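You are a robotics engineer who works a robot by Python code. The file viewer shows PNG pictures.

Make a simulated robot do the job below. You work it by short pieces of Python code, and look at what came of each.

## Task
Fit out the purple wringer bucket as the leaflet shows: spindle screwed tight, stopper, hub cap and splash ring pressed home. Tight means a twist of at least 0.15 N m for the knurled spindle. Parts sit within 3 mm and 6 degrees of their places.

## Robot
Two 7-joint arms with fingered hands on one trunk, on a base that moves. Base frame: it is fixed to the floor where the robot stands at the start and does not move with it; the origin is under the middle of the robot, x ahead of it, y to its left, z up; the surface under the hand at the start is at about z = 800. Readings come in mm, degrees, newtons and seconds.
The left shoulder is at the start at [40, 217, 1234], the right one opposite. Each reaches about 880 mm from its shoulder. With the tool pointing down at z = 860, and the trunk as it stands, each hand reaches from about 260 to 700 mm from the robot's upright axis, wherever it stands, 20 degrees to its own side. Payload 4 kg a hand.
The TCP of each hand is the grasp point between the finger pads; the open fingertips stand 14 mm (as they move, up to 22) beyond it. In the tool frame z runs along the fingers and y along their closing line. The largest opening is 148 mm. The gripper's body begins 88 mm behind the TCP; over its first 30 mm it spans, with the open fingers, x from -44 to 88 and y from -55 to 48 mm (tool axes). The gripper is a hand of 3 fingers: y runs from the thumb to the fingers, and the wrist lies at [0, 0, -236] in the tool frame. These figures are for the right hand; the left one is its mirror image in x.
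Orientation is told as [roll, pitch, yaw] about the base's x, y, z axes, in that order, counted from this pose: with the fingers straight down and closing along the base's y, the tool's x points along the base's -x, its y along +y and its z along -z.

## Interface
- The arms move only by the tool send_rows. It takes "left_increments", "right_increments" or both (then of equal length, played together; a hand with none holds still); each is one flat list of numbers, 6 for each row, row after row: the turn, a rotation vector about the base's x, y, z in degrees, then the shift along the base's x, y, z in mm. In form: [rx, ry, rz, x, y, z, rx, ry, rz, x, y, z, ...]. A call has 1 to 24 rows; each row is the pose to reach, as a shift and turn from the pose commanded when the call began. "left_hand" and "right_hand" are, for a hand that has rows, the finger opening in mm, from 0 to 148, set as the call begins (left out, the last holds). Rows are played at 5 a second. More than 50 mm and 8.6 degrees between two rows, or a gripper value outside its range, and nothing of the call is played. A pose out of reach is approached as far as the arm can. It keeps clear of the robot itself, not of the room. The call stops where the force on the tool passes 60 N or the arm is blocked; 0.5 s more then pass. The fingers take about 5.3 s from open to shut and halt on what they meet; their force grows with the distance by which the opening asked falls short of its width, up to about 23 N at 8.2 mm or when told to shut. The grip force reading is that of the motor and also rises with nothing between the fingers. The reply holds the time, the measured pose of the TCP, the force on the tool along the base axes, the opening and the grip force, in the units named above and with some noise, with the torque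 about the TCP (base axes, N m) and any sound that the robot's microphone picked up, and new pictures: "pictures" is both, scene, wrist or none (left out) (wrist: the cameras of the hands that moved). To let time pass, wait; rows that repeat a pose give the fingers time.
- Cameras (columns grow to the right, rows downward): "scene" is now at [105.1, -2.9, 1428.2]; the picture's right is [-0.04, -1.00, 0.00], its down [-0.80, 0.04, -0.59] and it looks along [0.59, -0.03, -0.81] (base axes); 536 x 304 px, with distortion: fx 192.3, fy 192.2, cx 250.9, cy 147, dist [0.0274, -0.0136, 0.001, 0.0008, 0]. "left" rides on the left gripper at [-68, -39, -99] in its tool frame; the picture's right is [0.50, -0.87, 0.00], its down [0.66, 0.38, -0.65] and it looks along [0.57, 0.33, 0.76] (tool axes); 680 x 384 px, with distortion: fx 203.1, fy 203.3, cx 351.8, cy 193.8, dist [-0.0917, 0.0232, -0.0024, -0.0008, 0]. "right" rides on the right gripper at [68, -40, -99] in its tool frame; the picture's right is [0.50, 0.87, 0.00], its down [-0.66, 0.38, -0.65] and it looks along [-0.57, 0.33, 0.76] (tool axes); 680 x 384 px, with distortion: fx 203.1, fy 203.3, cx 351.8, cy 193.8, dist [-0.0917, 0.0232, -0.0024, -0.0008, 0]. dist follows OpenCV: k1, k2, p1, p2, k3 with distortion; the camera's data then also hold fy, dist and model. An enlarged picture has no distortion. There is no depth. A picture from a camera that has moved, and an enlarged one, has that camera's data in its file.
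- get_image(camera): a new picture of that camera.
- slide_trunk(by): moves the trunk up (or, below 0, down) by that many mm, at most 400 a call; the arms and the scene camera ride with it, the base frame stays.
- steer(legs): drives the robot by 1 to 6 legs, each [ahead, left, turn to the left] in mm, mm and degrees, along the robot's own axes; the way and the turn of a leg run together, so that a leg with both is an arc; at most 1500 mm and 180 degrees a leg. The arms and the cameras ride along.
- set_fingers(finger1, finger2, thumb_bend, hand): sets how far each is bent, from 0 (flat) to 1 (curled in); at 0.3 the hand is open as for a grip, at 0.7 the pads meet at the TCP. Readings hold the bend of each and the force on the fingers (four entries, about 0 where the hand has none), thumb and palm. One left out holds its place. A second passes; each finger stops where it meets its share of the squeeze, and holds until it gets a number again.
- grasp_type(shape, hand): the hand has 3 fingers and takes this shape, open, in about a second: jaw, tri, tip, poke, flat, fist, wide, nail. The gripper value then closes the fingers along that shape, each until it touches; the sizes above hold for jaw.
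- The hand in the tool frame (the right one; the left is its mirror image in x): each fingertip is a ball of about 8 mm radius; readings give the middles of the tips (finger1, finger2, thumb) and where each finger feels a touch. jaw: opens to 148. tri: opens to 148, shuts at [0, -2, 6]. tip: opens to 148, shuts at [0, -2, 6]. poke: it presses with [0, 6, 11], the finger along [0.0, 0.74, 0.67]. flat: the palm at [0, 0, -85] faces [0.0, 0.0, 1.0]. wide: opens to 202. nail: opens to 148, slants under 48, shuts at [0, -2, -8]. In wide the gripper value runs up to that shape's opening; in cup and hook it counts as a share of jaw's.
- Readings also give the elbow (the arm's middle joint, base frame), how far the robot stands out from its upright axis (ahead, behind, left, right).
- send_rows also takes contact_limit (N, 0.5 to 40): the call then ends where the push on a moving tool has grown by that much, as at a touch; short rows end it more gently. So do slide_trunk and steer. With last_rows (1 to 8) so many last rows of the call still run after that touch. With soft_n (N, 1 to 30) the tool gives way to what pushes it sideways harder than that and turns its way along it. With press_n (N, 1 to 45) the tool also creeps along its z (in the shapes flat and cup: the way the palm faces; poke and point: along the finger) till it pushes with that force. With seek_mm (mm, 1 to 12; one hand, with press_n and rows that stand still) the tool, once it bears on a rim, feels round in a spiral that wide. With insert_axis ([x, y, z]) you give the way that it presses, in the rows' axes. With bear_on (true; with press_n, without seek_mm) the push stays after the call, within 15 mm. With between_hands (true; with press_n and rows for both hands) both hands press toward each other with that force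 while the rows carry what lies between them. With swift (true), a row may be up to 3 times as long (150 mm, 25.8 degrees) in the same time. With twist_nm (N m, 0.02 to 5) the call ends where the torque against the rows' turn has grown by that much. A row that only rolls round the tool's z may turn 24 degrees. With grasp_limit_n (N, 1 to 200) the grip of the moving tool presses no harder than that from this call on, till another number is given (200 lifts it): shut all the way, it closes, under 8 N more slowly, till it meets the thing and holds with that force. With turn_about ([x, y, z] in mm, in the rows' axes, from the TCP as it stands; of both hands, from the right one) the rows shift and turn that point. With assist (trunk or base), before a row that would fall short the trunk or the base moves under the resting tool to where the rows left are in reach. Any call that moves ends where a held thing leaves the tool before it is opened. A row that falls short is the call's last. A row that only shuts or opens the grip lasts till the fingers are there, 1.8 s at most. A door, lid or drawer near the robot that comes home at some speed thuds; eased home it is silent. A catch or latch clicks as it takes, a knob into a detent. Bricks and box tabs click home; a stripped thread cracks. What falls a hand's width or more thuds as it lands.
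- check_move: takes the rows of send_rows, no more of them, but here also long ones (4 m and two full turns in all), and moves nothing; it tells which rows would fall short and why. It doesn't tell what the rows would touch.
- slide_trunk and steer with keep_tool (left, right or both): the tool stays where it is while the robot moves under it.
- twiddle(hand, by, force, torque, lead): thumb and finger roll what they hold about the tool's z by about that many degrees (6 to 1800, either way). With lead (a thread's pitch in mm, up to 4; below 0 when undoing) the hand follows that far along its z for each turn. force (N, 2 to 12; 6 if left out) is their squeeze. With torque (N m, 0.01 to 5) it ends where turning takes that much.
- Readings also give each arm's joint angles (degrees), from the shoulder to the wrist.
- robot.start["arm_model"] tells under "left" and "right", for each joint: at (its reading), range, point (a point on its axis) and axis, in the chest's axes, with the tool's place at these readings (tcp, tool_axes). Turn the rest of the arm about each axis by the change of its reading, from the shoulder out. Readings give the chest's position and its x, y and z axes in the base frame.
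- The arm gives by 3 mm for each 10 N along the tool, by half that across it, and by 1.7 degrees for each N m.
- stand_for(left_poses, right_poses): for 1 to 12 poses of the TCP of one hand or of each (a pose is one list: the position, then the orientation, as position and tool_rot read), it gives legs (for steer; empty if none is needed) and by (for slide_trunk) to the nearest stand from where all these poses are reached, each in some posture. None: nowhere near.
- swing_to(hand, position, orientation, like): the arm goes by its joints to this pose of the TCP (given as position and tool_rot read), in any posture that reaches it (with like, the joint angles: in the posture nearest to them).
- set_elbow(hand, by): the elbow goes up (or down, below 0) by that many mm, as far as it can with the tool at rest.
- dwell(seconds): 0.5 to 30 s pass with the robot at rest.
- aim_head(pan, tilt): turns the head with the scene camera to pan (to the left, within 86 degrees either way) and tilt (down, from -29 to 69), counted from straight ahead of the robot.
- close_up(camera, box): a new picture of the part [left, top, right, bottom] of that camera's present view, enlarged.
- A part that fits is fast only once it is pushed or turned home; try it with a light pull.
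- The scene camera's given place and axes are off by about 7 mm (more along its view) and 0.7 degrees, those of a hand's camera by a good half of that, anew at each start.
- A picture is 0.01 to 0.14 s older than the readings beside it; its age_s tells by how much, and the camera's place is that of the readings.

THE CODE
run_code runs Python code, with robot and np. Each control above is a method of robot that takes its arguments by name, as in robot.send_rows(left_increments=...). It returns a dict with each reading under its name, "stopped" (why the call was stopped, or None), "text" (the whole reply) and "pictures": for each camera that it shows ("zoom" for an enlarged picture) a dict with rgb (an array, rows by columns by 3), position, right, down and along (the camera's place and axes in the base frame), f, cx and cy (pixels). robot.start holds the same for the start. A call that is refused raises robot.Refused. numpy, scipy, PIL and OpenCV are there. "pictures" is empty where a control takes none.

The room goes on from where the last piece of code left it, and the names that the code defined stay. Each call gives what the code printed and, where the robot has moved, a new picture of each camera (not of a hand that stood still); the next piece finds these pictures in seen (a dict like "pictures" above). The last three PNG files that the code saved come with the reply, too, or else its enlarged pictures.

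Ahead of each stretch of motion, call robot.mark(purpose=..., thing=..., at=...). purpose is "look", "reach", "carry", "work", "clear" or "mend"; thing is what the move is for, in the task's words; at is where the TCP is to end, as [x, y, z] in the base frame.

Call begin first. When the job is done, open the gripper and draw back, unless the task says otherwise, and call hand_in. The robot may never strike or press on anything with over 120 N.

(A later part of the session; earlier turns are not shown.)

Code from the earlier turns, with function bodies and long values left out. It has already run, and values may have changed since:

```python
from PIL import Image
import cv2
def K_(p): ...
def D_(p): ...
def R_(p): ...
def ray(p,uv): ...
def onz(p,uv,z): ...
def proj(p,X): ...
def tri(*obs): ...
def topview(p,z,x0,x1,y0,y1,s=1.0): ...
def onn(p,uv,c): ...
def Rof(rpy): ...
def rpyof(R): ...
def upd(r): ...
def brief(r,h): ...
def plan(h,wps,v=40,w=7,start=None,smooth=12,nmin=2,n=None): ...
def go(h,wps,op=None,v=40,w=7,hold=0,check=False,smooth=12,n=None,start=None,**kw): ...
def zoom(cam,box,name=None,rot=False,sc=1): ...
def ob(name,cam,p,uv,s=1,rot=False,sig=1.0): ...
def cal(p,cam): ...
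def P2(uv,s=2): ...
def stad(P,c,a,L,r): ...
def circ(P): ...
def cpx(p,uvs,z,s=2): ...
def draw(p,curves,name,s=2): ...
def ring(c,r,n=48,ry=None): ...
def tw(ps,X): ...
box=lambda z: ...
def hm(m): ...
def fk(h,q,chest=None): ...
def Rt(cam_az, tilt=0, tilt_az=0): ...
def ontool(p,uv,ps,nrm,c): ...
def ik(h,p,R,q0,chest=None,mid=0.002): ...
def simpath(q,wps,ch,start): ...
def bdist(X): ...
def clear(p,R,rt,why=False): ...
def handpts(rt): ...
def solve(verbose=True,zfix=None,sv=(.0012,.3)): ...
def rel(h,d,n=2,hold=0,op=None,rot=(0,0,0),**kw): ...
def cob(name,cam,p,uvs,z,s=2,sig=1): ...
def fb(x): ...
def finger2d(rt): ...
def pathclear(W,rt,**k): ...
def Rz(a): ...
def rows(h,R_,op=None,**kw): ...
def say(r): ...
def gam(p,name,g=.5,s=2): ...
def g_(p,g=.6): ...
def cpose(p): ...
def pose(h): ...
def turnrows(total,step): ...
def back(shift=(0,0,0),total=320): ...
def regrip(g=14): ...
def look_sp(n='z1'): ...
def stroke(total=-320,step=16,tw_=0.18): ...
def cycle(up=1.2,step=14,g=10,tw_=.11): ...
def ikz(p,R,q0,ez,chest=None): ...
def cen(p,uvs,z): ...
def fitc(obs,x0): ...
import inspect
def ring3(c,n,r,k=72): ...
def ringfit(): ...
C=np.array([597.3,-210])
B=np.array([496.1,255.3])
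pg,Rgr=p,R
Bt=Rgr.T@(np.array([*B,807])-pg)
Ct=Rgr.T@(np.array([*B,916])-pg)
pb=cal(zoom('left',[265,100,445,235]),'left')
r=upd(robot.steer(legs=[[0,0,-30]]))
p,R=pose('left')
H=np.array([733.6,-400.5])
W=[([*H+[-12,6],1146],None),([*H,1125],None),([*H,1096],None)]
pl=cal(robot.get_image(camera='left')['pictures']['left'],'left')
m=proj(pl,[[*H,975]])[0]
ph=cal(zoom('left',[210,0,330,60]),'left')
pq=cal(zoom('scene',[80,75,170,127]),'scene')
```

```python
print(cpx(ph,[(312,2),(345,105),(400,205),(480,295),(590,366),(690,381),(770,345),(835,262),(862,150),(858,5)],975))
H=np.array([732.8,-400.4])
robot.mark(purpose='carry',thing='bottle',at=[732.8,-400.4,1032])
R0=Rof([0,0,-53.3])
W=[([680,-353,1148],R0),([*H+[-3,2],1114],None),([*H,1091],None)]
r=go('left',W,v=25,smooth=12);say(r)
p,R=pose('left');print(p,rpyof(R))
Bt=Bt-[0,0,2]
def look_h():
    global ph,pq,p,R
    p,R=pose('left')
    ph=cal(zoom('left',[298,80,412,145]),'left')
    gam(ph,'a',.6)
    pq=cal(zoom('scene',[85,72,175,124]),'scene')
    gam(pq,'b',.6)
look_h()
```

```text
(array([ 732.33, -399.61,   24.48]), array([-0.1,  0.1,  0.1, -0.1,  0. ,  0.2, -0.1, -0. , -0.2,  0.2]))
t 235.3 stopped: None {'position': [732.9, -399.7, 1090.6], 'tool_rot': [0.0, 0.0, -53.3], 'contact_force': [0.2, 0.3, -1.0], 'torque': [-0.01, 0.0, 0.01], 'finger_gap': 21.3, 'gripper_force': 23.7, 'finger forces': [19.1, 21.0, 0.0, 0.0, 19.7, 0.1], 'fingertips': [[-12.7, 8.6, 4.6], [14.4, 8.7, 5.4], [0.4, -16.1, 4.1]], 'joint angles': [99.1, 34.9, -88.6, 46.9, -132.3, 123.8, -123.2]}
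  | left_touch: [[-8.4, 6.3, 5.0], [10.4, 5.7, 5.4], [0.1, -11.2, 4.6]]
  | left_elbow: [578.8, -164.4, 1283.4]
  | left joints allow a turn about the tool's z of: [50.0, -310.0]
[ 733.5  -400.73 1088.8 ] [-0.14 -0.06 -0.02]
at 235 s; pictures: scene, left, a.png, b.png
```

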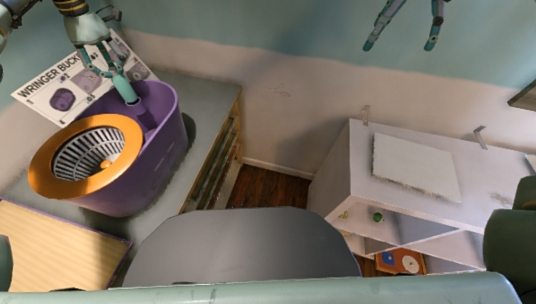

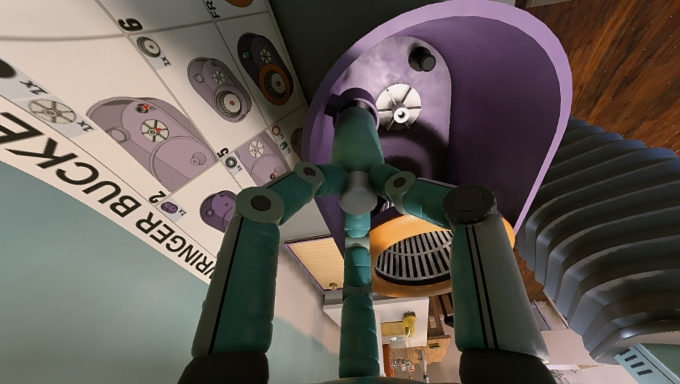

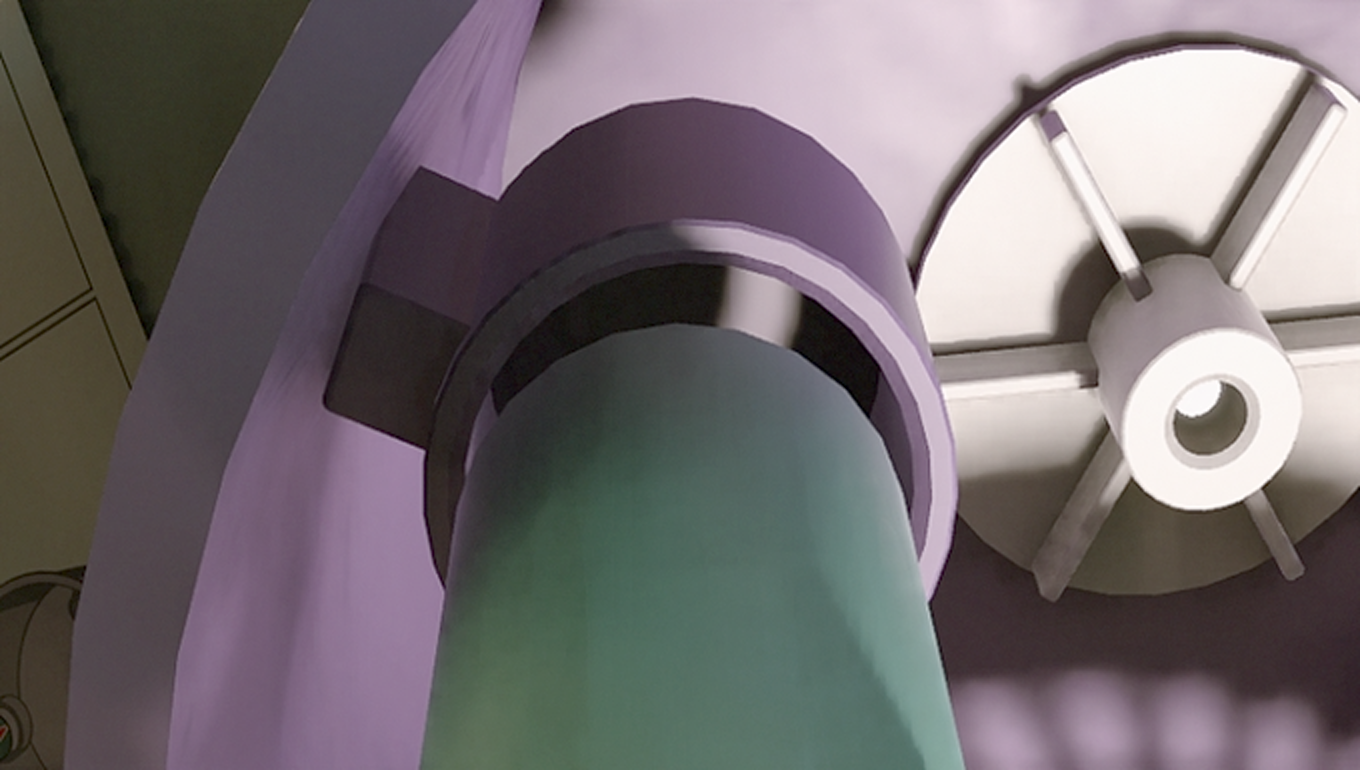

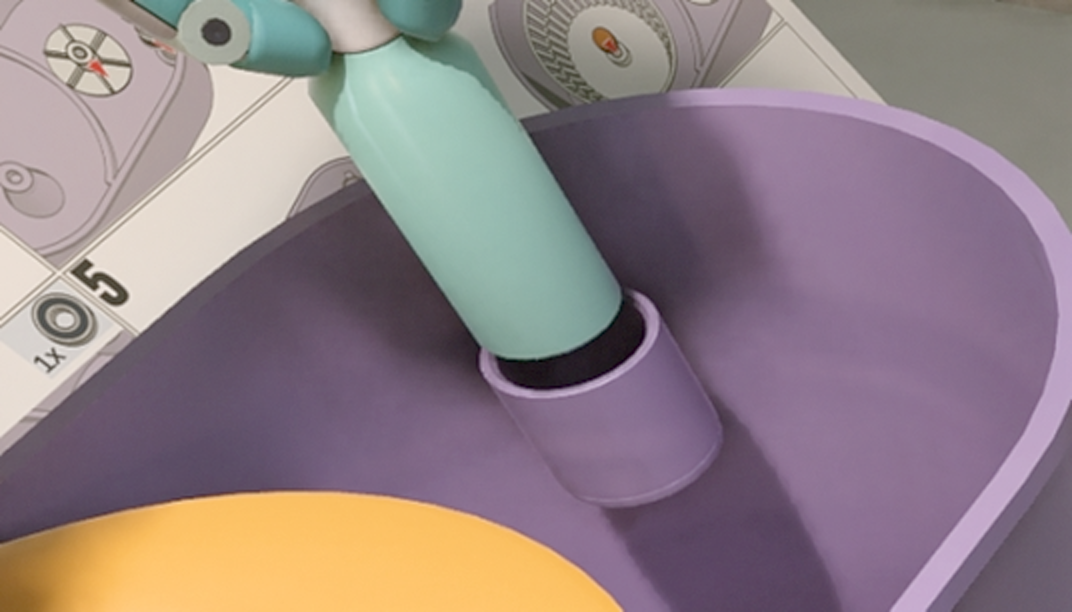

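```python
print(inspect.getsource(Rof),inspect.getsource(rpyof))
R0=np.diag([-1.,1,-1]);print(rpyof(R))
print('holder out',cpx(ph,[(443,588),(425,485),(440,395),(490,312),(560,255),(690,220),(820,255),(900,325),(945,410),(958,490),(935,590)],974.5))
print('holder in',cpx(ph,[(494,383),(520,340),(580,292),(690,263),(790,285),(850,332),(878,375)],973))
print('holder scene',cpx(pq,[(479,362),(487,385),(530,398),(590,388),(640,358),(660,322),(645,295)],974.5))
for z in (982,984,986,988):
    print(z,'bottle',cpx(ph,[(474,462),(503,408),(560,358),(615,332),(680,323),(740,331),(800,355),(850,395),(884,442)],z)[0],cpx(pq,[(482,347),(505,359),(540,358),(580,346),(610,324),(622,300)],z)[0])
q=zoom('left',[190,0,340,200]);im=np.rot90(q['rgb'],-1);im=(255*(im/im.max())**.7).astype(np.uint8);Image.fromarray(cv2.resize(im,None,fx=2,fy=2,interpolation=cv2.INTER_CUBIC)).save('a.png')
q=zoom('left',[255,100,325,185]);im=np.rot90(q['rgb'],-1);im=(255*(im/im.max())**.7).astype(np.uint8);Image.fromarray(cv2.resize(im,None,fx=2,fy=2,interpolation=cv2.INTER_CUBIC)).save('b.png')
```

```text
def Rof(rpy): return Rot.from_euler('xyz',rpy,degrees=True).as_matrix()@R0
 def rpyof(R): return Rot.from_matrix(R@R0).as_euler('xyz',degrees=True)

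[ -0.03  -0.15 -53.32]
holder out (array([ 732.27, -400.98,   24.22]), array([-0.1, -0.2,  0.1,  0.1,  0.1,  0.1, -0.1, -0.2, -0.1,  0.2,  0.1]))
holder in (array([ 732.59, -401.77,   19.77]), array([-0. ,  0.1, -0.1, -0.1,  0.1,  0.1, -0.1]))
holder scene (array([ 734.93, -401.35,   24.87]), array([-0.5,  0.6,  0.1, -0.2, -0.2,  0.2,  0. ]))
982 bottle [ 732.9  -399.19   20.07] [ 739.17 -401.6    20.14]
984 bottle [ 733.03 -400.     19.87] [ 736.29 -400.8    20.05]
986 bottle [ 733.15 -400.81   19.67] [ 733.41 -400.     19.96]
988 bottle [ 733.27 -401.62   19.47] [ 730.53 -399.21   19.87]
at 235 s; pictures: a.png, b.png
```

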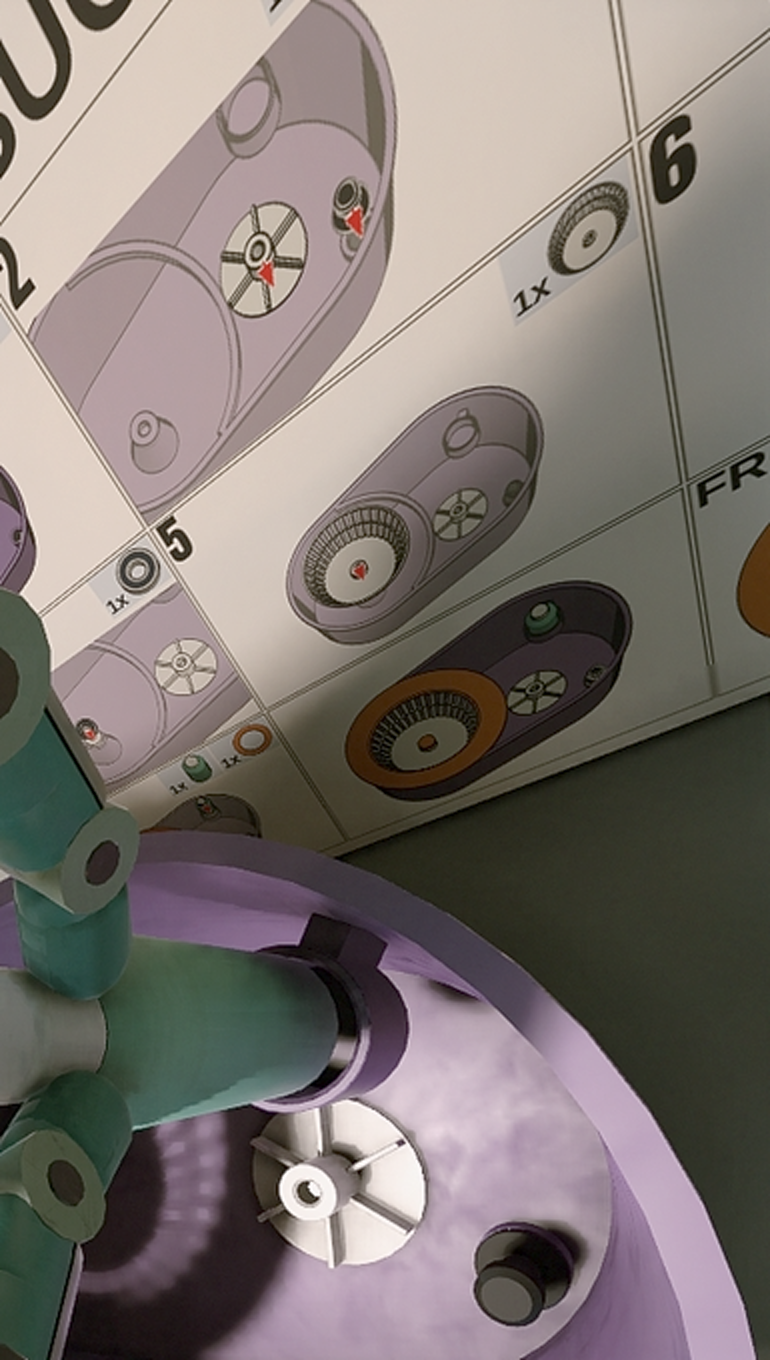

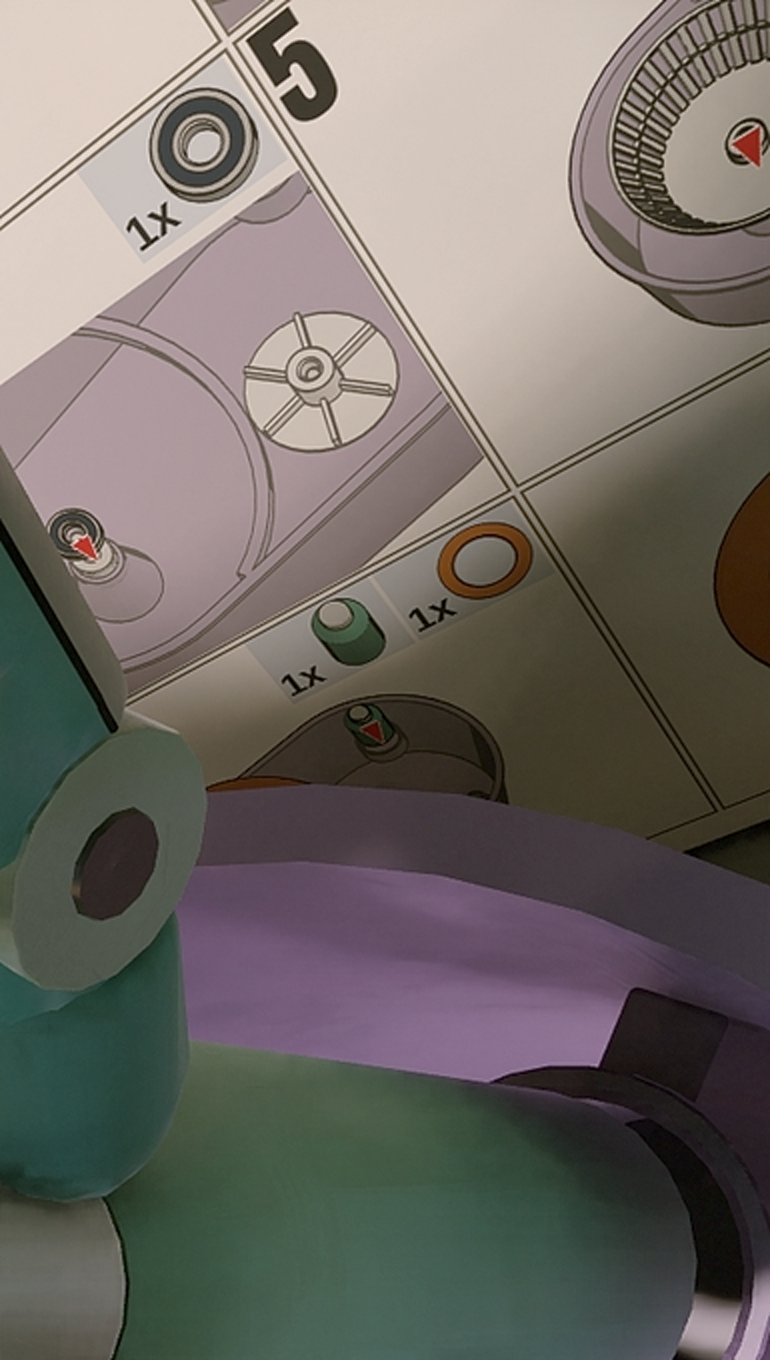

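```python
zs=[-4,-8,-12,-17,-22,-27,-32,-37,-42,-47,-51,-54,-57,-60,-63,-66]
r=rows('left',[[0,0,0,-.7,-.5,z] for z in zs],contact_limit=4)
look_h();print(p,rpyof(R))
```

```text
t 238.4 stopped: stopped in row 13 (left hand): the force on the tool changed by as much as was asked; the commanded pose now lies on the row's line, as far along as the tool got {'position': [734.4, -400.3, 1041.8], 'tool_rot': [0.0, 0.0, -53.3], 'contact_force': [-0.8, -1.1, 0.9], 'torque': [0.0, 0.01, 0.02], 'finger_gap': 21.3, 'gripper_force': 23.4, 'finger forces': [19.4, 21.9, 0.1, 0.1, 20.7, 0.0], 'fingertips': [[-12.7, 8.6, 4.6], [14.4, 8.7, 5.4], [0.4, -16.1, 4.1]], 'joint angles': [92.8, 36.3, -84.0, 50.0, -134.1, 119.8, -119.3]}
  | left_touch: [[-9.5, 5.9, 5.0], [11.1, 5.8, 5.0], [0.9, -10.8, 5.7]]
  | left_elbow: [584.3, -158.0, 1246.6]
  | left joints allow a turn about the tool's z of: [50.0, -300.0]
  | stopped in row 13 (left hand): the force on the tool changed by as much as was asked; the commanded pose now lies on the row's line, as far along as the tool got
[ 735.17 -401.31 1040.49] [ -0.04   0.02 -53.35]
at 238 s; pictures: scene, left, a.png, b.png
```

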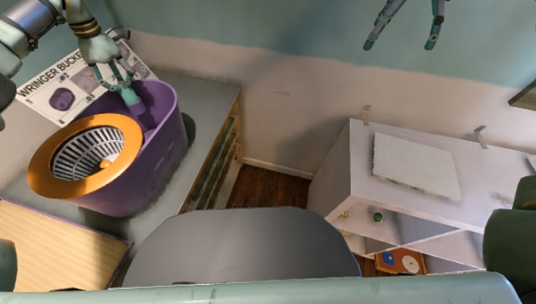

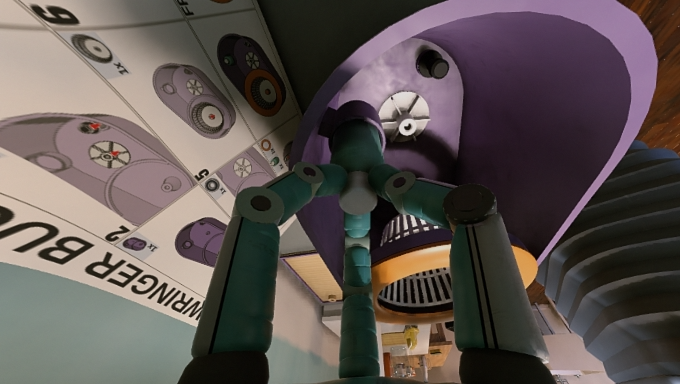

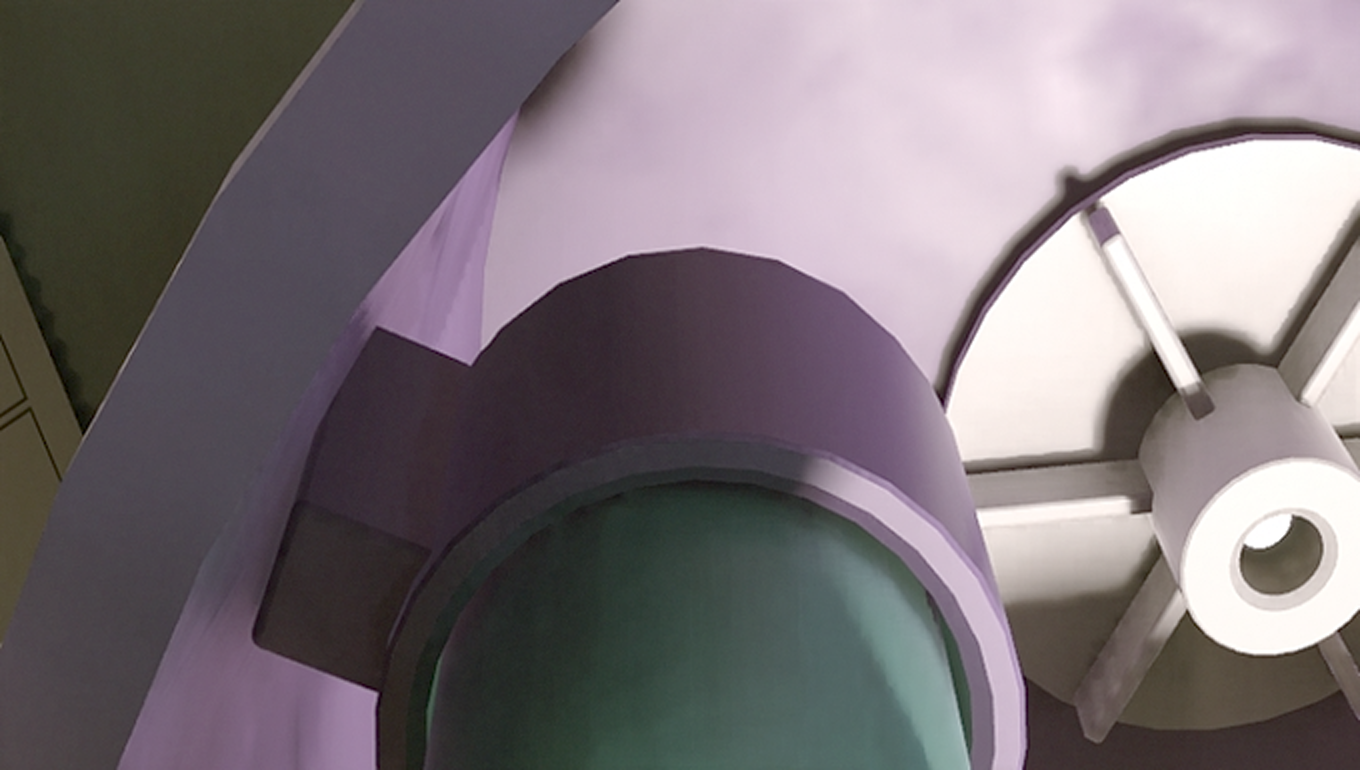

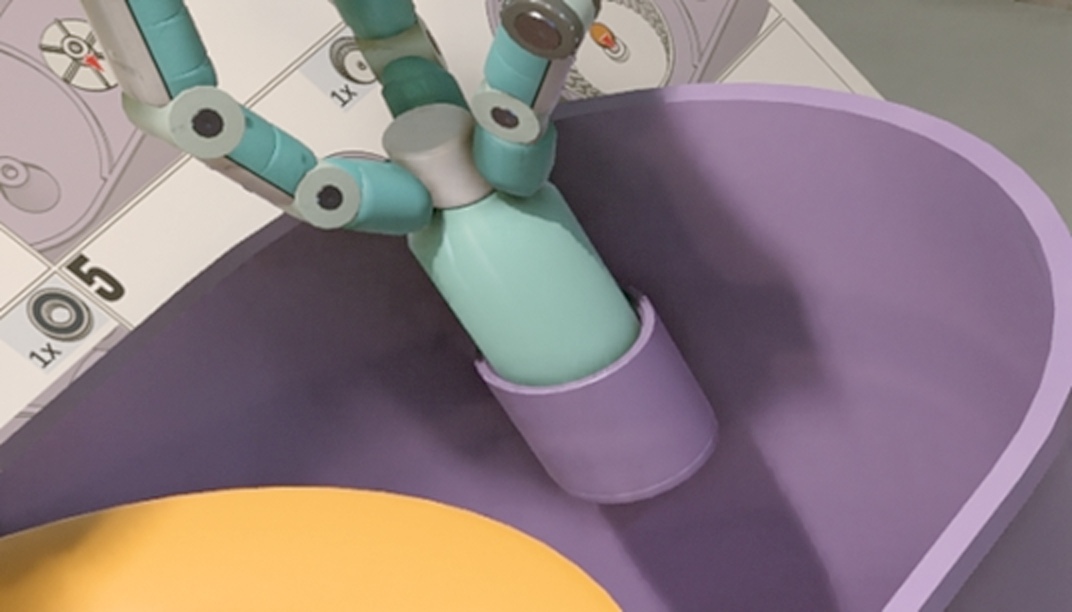

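```python
print('top',cpx(ph,[(378,700),(400,620),(460,530),(560,462),(690,432),(830,455),(930,522),(1000,615),(1025,700)],974.5)[0],cpx(pq,[(474,358),(483,381),(526,394),(586,384),(636,354),(656,318)],974.5)[0])
for z in (925,928,931,934,937):
    print(z,cpx(ph,[(498,328),(560,283),(630,256),(703,247),(778,260),(847,294),(904,348),(945,410)],z)[0],cpx(pq,[(562,487),(585,499),(615,502),(660,491),(700,463),(717,430)],z)[0])
print(p+R@Bt)
```

```text
top [ 733.77 -400.88   24.34] [ 734.78 -401.06   24.88]
925 [ 733.2  -397.85   25.3 ] [ 742.56 -403.19   24.05]
928 [ 733.39 -399.05   24.94] [ 738.7  -402.12   23.91]
931 [ 733.59 -400.24   24.57] [ 734.85 -401.05   23.76]
934 [ 733.79 -401.44   24.2 ] [ 730.99 -399.98   23.61]
937 [ 733.99 -402.64   23.84] [ 727.13 -398.91   23.47]
[ 734.89 -401.49  935.94]
at 238 s; pictures: none, as the robot has not moved
```

```python
robot.mark(purpose='clear',thing='bottle',at=[734.5,-401,1078])
r=rows('left',[[0,0,0,0,0,z] for z in (0,0,0,0,4,14,27,37)],op=126)
print(pose('left')[0])
pq=cal(zoom('scene',[85,72,175,124]),'scene');gam(pq,'b',.6)
if max(r['left_finger forces'])<1 and 'heard' not in r['text']:
    robot.mark(purpose='mend',thing='splash ring',at=[597.3,-210,1021.5])
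    W=[([670,-312,1082],None),([600,-214,1066],None),([597.3,-210,1042],None)]
    r=go('left',W,v=30,smooth=15);say(r)
    p,R=pose('left');print(p,rpyof(R))
    pl=cal(zoom('left',[130,0,590,290]),'left')
    draw(pl,[ring([*C,1019],84),ring([*C,1019],127),ring([*C,953],13)],'a')
```

```text
t 242.2 stopped: None {'position': [732.5, -398.6, 1076.6], 'tool_rot': [0.0, 0.0, -53.3], 'contact_force': [0.3, 0.7, -0.4], 'torque': [-0.02, -0.02, -0.02], 'finger_gap': 124.6, 'gripper_force': 0.0, 'finger forces': [0.1, 0.2, 0.0, 0.0, 0.0, 0.0], 'fingertips': [[-62.2, 36.2, 6.0], [61.1, 36.1, 6.3], [0.1, -70.8, 6.1]], 'joint angles': [97.3, 35.8, -86.5, 48.8, -133.7, 123.5, -122.0]}
  | left_elbow: [579.3, -159.8, 1272.3]
  | left joints allow a turn about the tool's z of: [50.0, -300.0]
[ 734.06 -398.16 1077.66]
t 245.6 stopped: None {'position': [598.9, -212.6, 1040.7], 'tool_rot': [0.0, 0.0, -53.3], 'contact_force': [-0.4, 0.3, 0.7], 'torque': [0.02, 0.03, 0.03], 'finger_gap': 124.6, 'gripper_force': 0.0, 'finger forces': [0.1, 0.0, 0.0, 0.1, 0.0, 0.0], 'fingertips': [[-62.2, 36.2, 6.0], [61.1, 36.1, 6.3], [0.1, -70.8, 6.1]], 'joint angles': [87.7, 72.0, -77.1, 116.5, -129.3, 124.0, -90.7]}
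  | left_elbow: [589.0, 65.0, 1228.7]
  | left joints allow a turn about the tool's z of: [80.0, -290.0]
[ 596.93 -211.51 1040.5 ] [ -0.02  -0.07 -53.32]
at 246 s; pictures: scene, left, b.png, a.png
```

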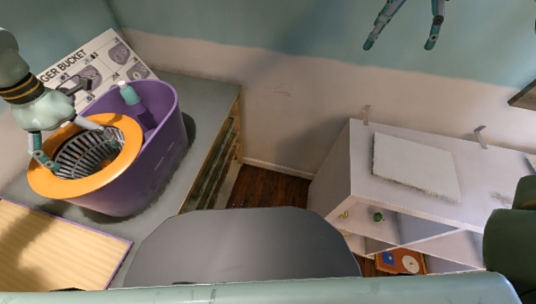

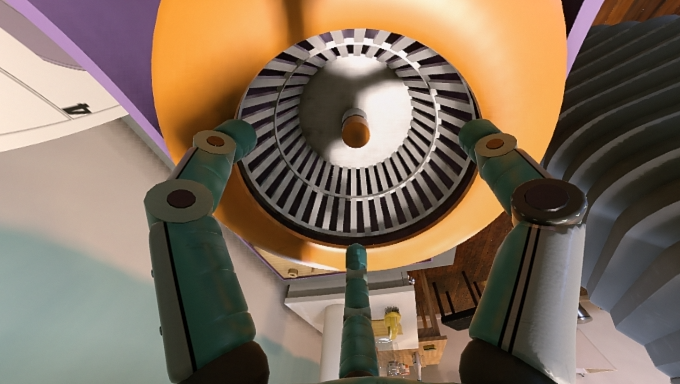

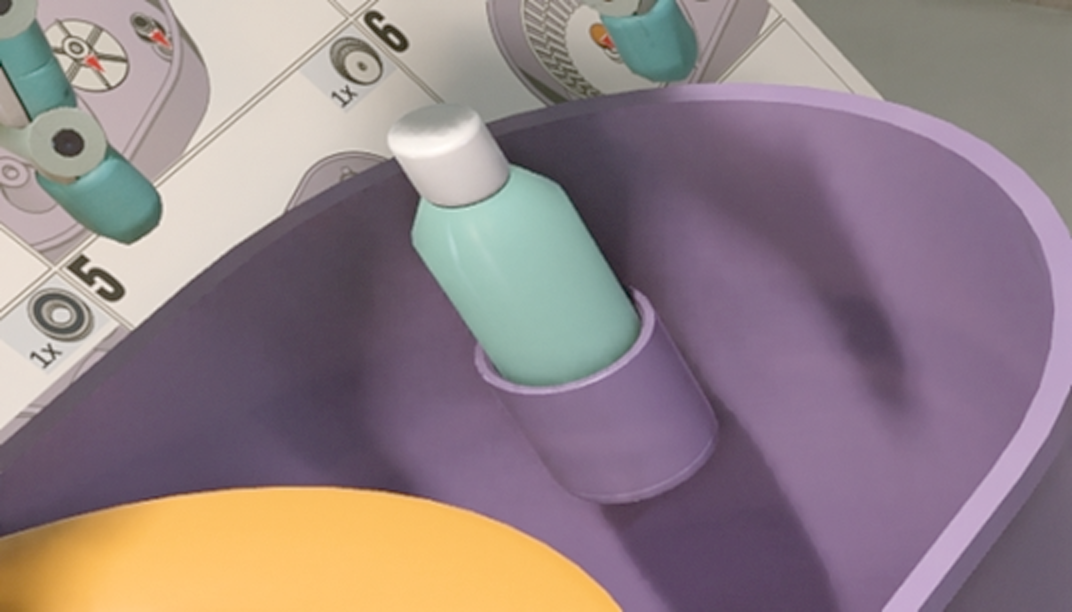

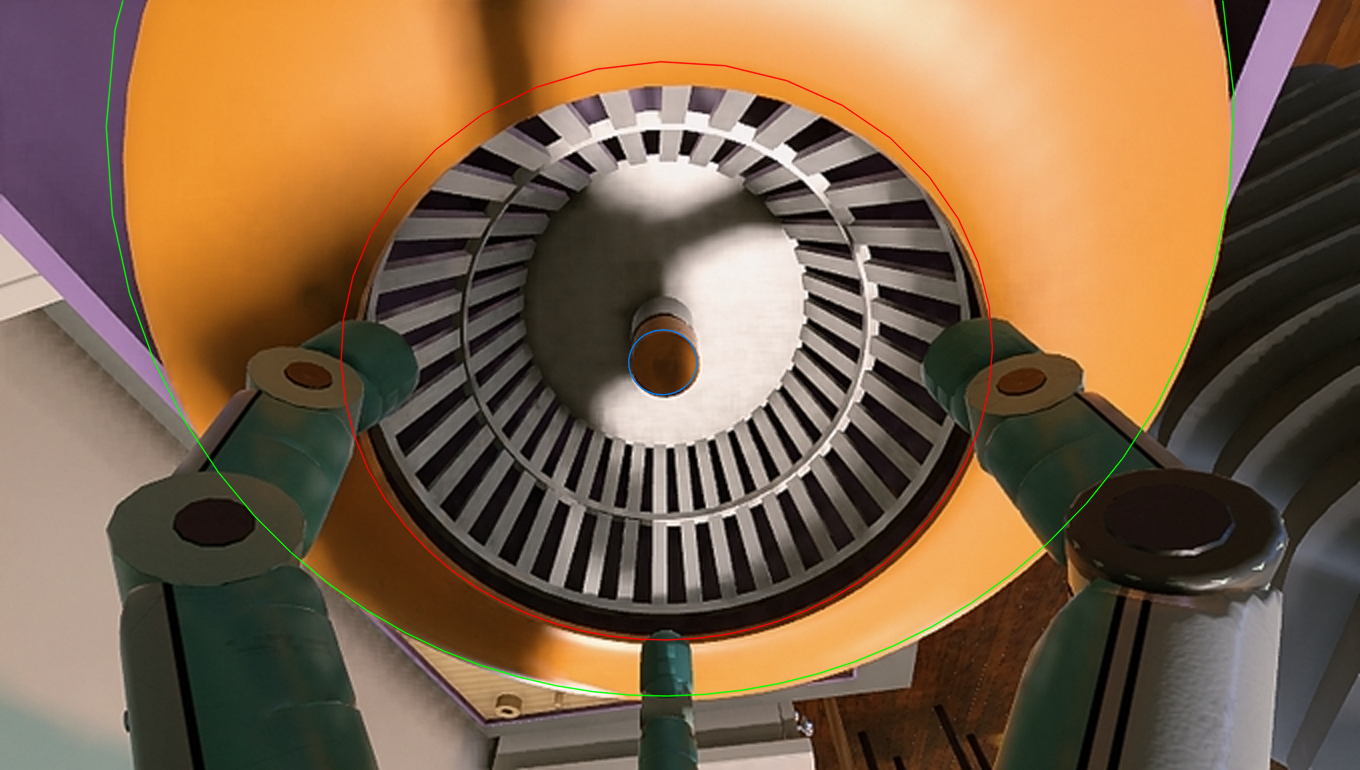

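```python
pl=cal(zoom('left',[130,0,590,290],'a',sc=2),'left')
pq=cal(zoom('scene',[18,105,158,205],'b',sc=2),'scene')
draw(pq,[ring([*C,1019],84),ring([*C,1019],127),ring([*C,1015],125)],'c');
```

```text
at 246 s; pictures: a.png, b.png, c.png
```

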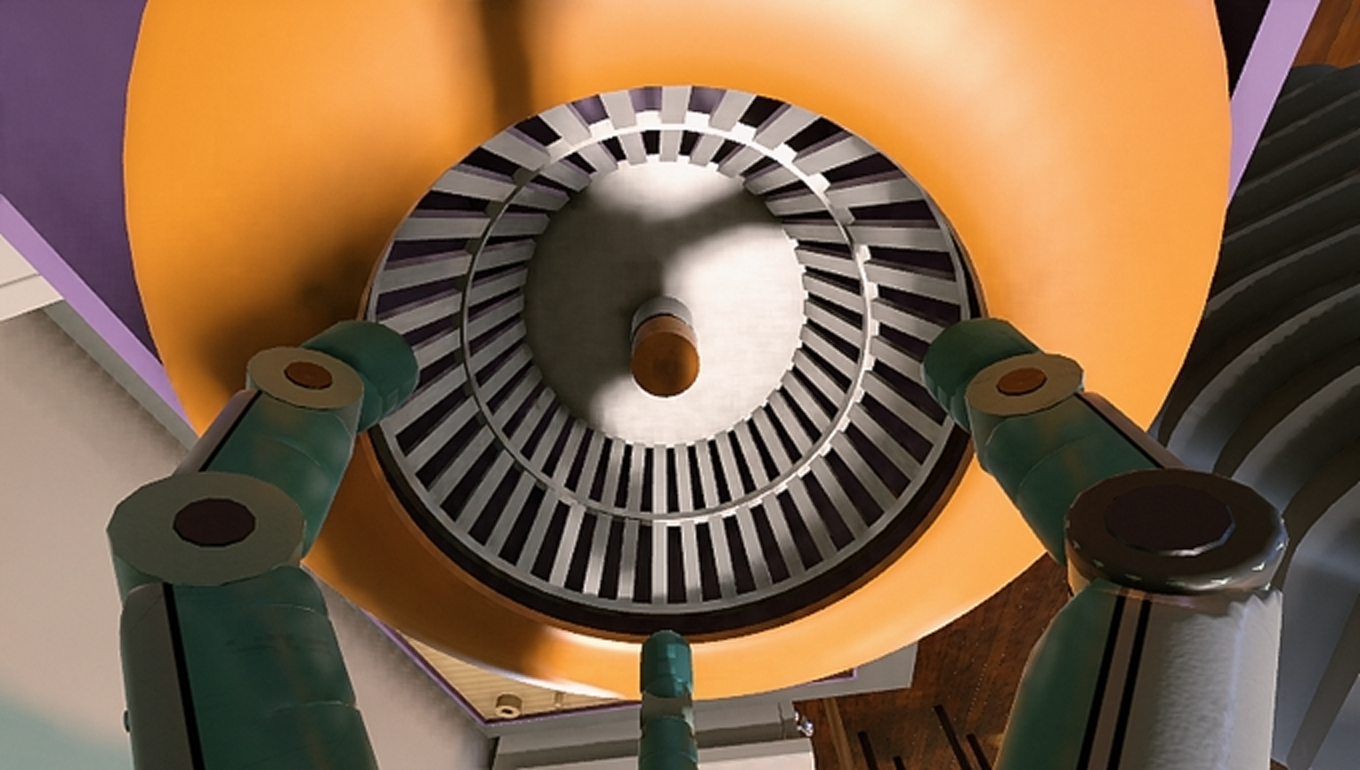

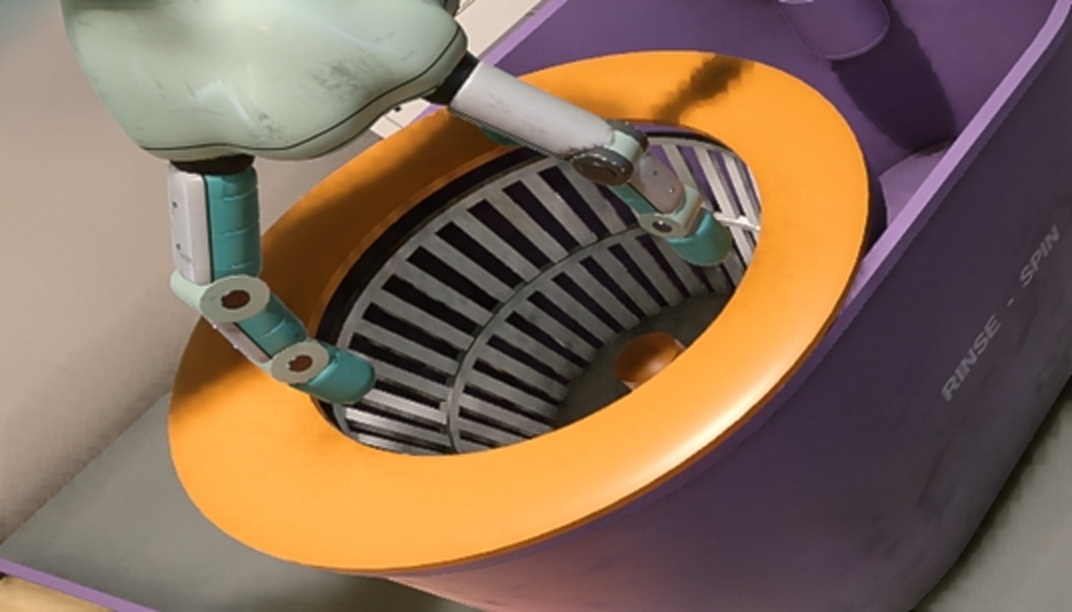

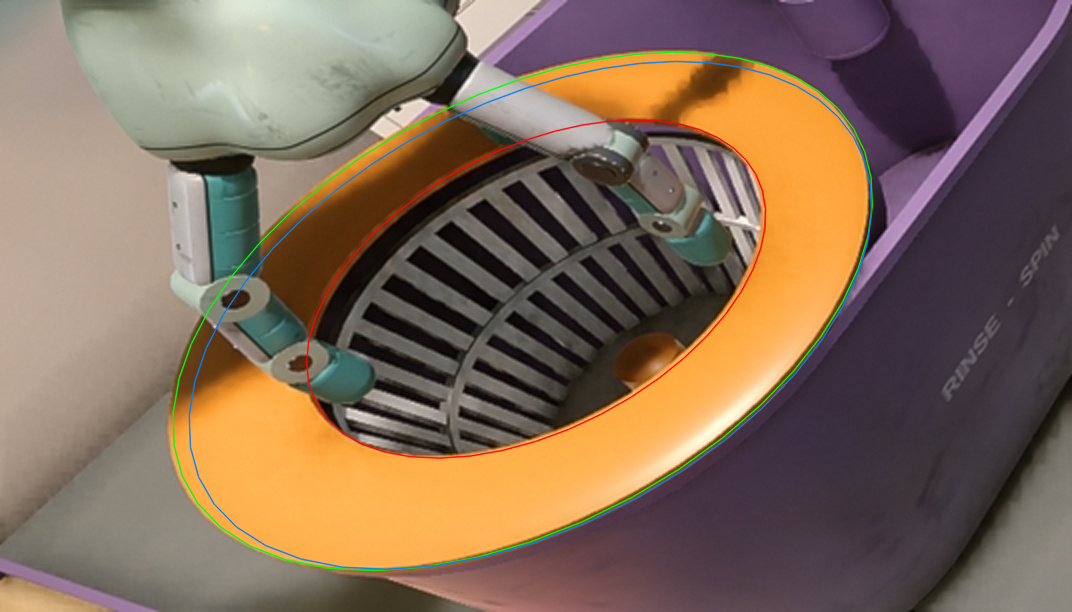

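```python
inn=[(362,300),(385,243),(430,185),(500,130),(570,100),(660,85),(750,93),(830,122),(900,170),(950,228),(985,300),(940,515),(870,588),(780,630),(700,642),(620,640),(540,622),(450,570),(390,500)]
out=[(147,0),(128,100),(123,180),(133,270),(160,360),(190,425),(330,583),(420,645),(520,682),(620,698),(720,697),(830,674),(920,640),(1020,575),(1155,420),(1205,310),(1228,200),(1230,100),(1216,0)]
for z in (1019,1021):
    print(z,cpx(pl,inn,z),cpx(pl,out,z))
print(cpx(pl,[(631,362),(665,397),(699,362),(642,387),(689,386)],953))
so=[(168,430),(190,500),(260,553),(360,570),(480,556),(600,514),(700,450),(800,360),(855,270),(869,200),(840,115),(770,66),(680,51),(600,57),(530,74),(310,187),(185,350)]
print(cpx(pq,so,1019))
print(pl['position'],pose('left')[0])
```

```text
1019 (array([ 595.03, -206.68,   84.33]), array([ 0.3,  0.5,  0.4,  0.5,  0.4,  0.2, -0. , -0.4, -0.8, -0.9, -0.4, -0.4,  2.1,  1.6, -1.1, -1.4, -0.1, -0. , -0.2])) (array([ 595.44, -206.72,  127.7 ]), array([-0.1, -0.3, -0. ,  0.1,  0.1,  0.3, -1.4,  1.3,  0.8, -0.3, -0.4, -1. ,  0.6,  0.1,  0.2,  0.2, -0.1, -0.2,  0.1]))
1021 (array([ 595.27, -208.16,   82.84]), array([ 0.3,  0.5,  0.4,  0.5,  0.4,  0.2, -0. , -0.4, -0.7, -0.9, -0.4, -0.4,  2. ,  1.6, -1.1, -1.4, -0.1, -0. , -0.2])) (array([ 595.68, -208.2 ,  125.45]), array([-0.1, -0.3, -0. ,  0.1,  0.1,  0.3, -1.4,  1.3,  0.8, -0.3, -0.4, -1. ,  0.5,  0.1,  0.2,  0.2, -0.1, -0.1,  0.1]))
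(array([ 596.15, -209.21,   12.97]), array([ 0.1,  0.3,  0. , -0.3, -0.2]))
(array([ 598.71, -209.2 ,  127.46]), array([-0.4, -0.2, -0.1, -0.3,  0.2,  1. , -0.7,  0.4,  0.3, -0.2, -0.7,  0.1, -0.1,  0. , -0.4,  1.6, -0.8]))
[ 608.63 -290.57 1132.32] [ 596.93 -211.51 1040.5 ]
at 246 s; pictures: none, as the robot has not moved
```

```python
C=np.array([596.4,-209.4])
p,R=pose('left')
d=np.array([*C,1022])-p
r=rows('left',[np.r_[0,0,0,d*f] for f in (.4,.8,1)])
p,R=pose('left');print(p)
dd=np.array([*C,1022])-p;dd[np.abs(dd)<.8]=0
r=rows('left',[np.r_[0,0,0,dd]]*2,op=143)
ringfit();
```

```text
t 246.7 stopped: None {'position': [597.3, -210.6, 1023.0], 'tool_rot': [0.0, 0.0, -53.3], 'contact_force': [-0.3, 0.4, 0.0], 'torque': [0.01, 0.01, -0.04], 'finger_gap': 124.6, 'gripper_force': 0.0, 'finger forces': [0.0, 0.0, 0.0, 0.1, 0.0, 0.0], 'fingertips': [[-62.2, 36.2, 6.0], [61.1, 36.1, 6.3], [0.1, -70.8, 6.1]], 'joint angles': [84.7, 72.5, -77.1, 117.2, -129.3, 120.6, -88.7]}
  | left_elbow: [593.3, 70.9, 1222.6]
  | left joints allow a turn about the tool's z of: [90.0, -290.0]
[ 596.32 -211.92 1022.19]
t 247.8 stopped: None {'position': [597.5, -208.8, 1022.9], 'tool_rot': [0.0, -0.1, -53.3], 'contact_force': [0.0, -2.2, -1.0], 'torque': [0.02, -0.07, 0.02], 'finger_gap': 140.7, 'gripper_force': 0.1, 'finger forces': [3.4, 3.2, 0.1, 0.0, 3.5, 0.0], 'fingertips': [[-67.0, 36.8, 7.2], [65.7, 38.4, 7.3], [-0.6, -77.2, 6.6]], 'joint angles': [84.8, 72.9, -77.0, 117.4, -129.2, 120.6, -88.9]}
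  | left_touch: [[-73.2, 40.6, 5.8], [75.8, 38.0, 6.5], [5.3, -84.7, 5.2]]
  | left_elbow: [590.3, 73.9, 1222.5]
  | left joints allow a turn about the tool's z of: [90.0, -290.0]
pose [ 598.3 -209.5 1023.6] [ -0.1  -0.2 -53.3] touch [[-73.2, 40.6, 5.8], [75.8, 38.0, 6.5], [5.3, -84.7, 5.2]]
[[ 674.7 -243.9 1018. ]
 [ 583.4 -126.1 1016.8]
 [ 527.3 -256.  1018.5]]
c [ 597.66 -209.31 1017.79] r 84.43213009086341 tilt 0.6949096826939919 80.17568689751685
at 248 s; pictures: scene, left
```

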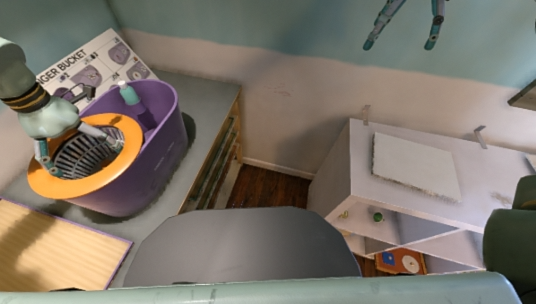

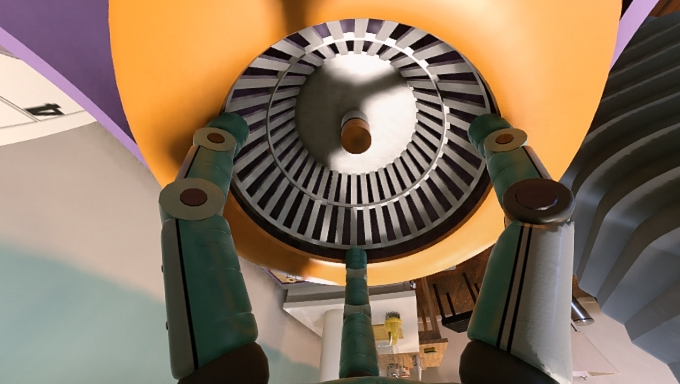

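```python
r=rows('left',[[0,0,0,-.5,0,z] for z in (3,8,13,18,22)],contact_limit=6)
ringfit();
_=zoom('scene',[18,105,158,205],'a',sc=2)
if r['stopped'] is None and min(np.array(r['left_finger forces'])[[0,1,4]])>1.5:
    p,R=pose('left');d=np.array([597,-209.6])-p[:2];print(d)
    r=rows('left',[[0,0,0,*d,z] for z in (-4,-9,-14,-18,-21,-23,-25)],contact_limit=5)
    ringfit();
    _=zoom('scene',[18,105,158,205],'b',sc=2)
    pl=cal(zoom('left',[130,0,590,290],'c',sc=2),'left')
```

```text
t 249.5 stopped: None {'position': [595.4, -207.4, 1045.0], 'tool_rot': [0.0, 0.0, -53.3], 'contact_force': [-0.8, -0.4, -2.0], 'torque': [0.01, 0.0, 0.01], 'finger_gap': 140.8, 'gripper_force': 0.0, 'finger forces': [7.3, 6.6, 0.0, 0.0, 7.1, 0.1], 'fingertips': [[-66.1, 39.3, 7.0], [67.1, 40.0, 7.0], [-0.2, -74.7, 7.3]], 'joint angles': [88.2, 72.7, -76.8, 117.3, -129.1, 124.8, -90.9]}
  | left_touch: [[-72.0, 45.2, 4.8], [74.9, 39.4, 4.8], [4.9, -82.8, 5.8]]
  | left_elbow: [589.9, 70.7, 1233.6]
  | left joints allow a turn about the tool's z of: [80.0, -290.0]
pose [ 596.9 -207.7 1044.7] [  0.   -0.1 -53.3] touch [[-72.0, 45.2, 4.8], [74.9, 39.4, 4.8], [4.9, -82.8, 5.8]]
[[ 676.2 -238.4 1040.1]
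 [ 583.8 -124.1 1039.8]
 [ 527.6 -253.2 1038.9]]
c [ 598.03 -207.07 1039.59] r 84.20782465929143 tilt 0.4963213065656912 -151.50290420655776
[ 0.09 -1.92]
t 252.0 stopped: stopped in row 7 (left hand): the force on the tool changed by as much as was asked; the commanded pose now lies on the row's line, as far along as the tool got {'position': [596.6, -211.2, 1022.6], 'tool_rot': [-0.3, 0.0, -53.2], 'contact_force': [1.6, -0.3, 0.4], 'torque': [-0.16, 0.03, 0.01], 'finger_gap': 140.0, 'gripper_force': 0.0, 'finger forces': [15.5, 12.2, 0.0, 0.0, 9.8, 0.0], 'fingertips': [[-66.8, 39.8, 7.4], [67.0, 40.3, 7.3], [-0.2, -74.7, 7.3]], 'joint angles': [84.4, 72.7, -76.8, 117.2, -128.9, 120.3, -88.6]}
  | left_touch: [[-72.3, 44.0, 4.7], [76.0, 39.6, 5.5], [4.6, -82.8, 6.5]]
  | left_elbow: [587.3, 70.2, 1221.1]
  | left joints allow a turn about the tool's z of: [90.0, -280.0]
  | heard: snap
  | stopped in row 7 (left hand): the force on the tool changed by as much as was asked; the commanded pose now lies on the row's line, as far along as the tool got
pose [ 596.7 -211.4 1021.7] [ -0.4  -0.1 -53.1] touch [[-72.3, 44.0, 4.7], [76.0, 39.6, 5.5], [4.6, -82.8, 6.5]]
[[ 675.3 -242.9 1016.8]
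 [ 582.8 -126.9 1015.8]
 [ 527.7 -257.4 1015.7]]
c [ 597.54 -210.   1016.1 ] r 84.4216618060275 tilt 0.47169019487055763 163.6615259181021
at 252 s; pictures: scene, a.png, b.png, c.png
```

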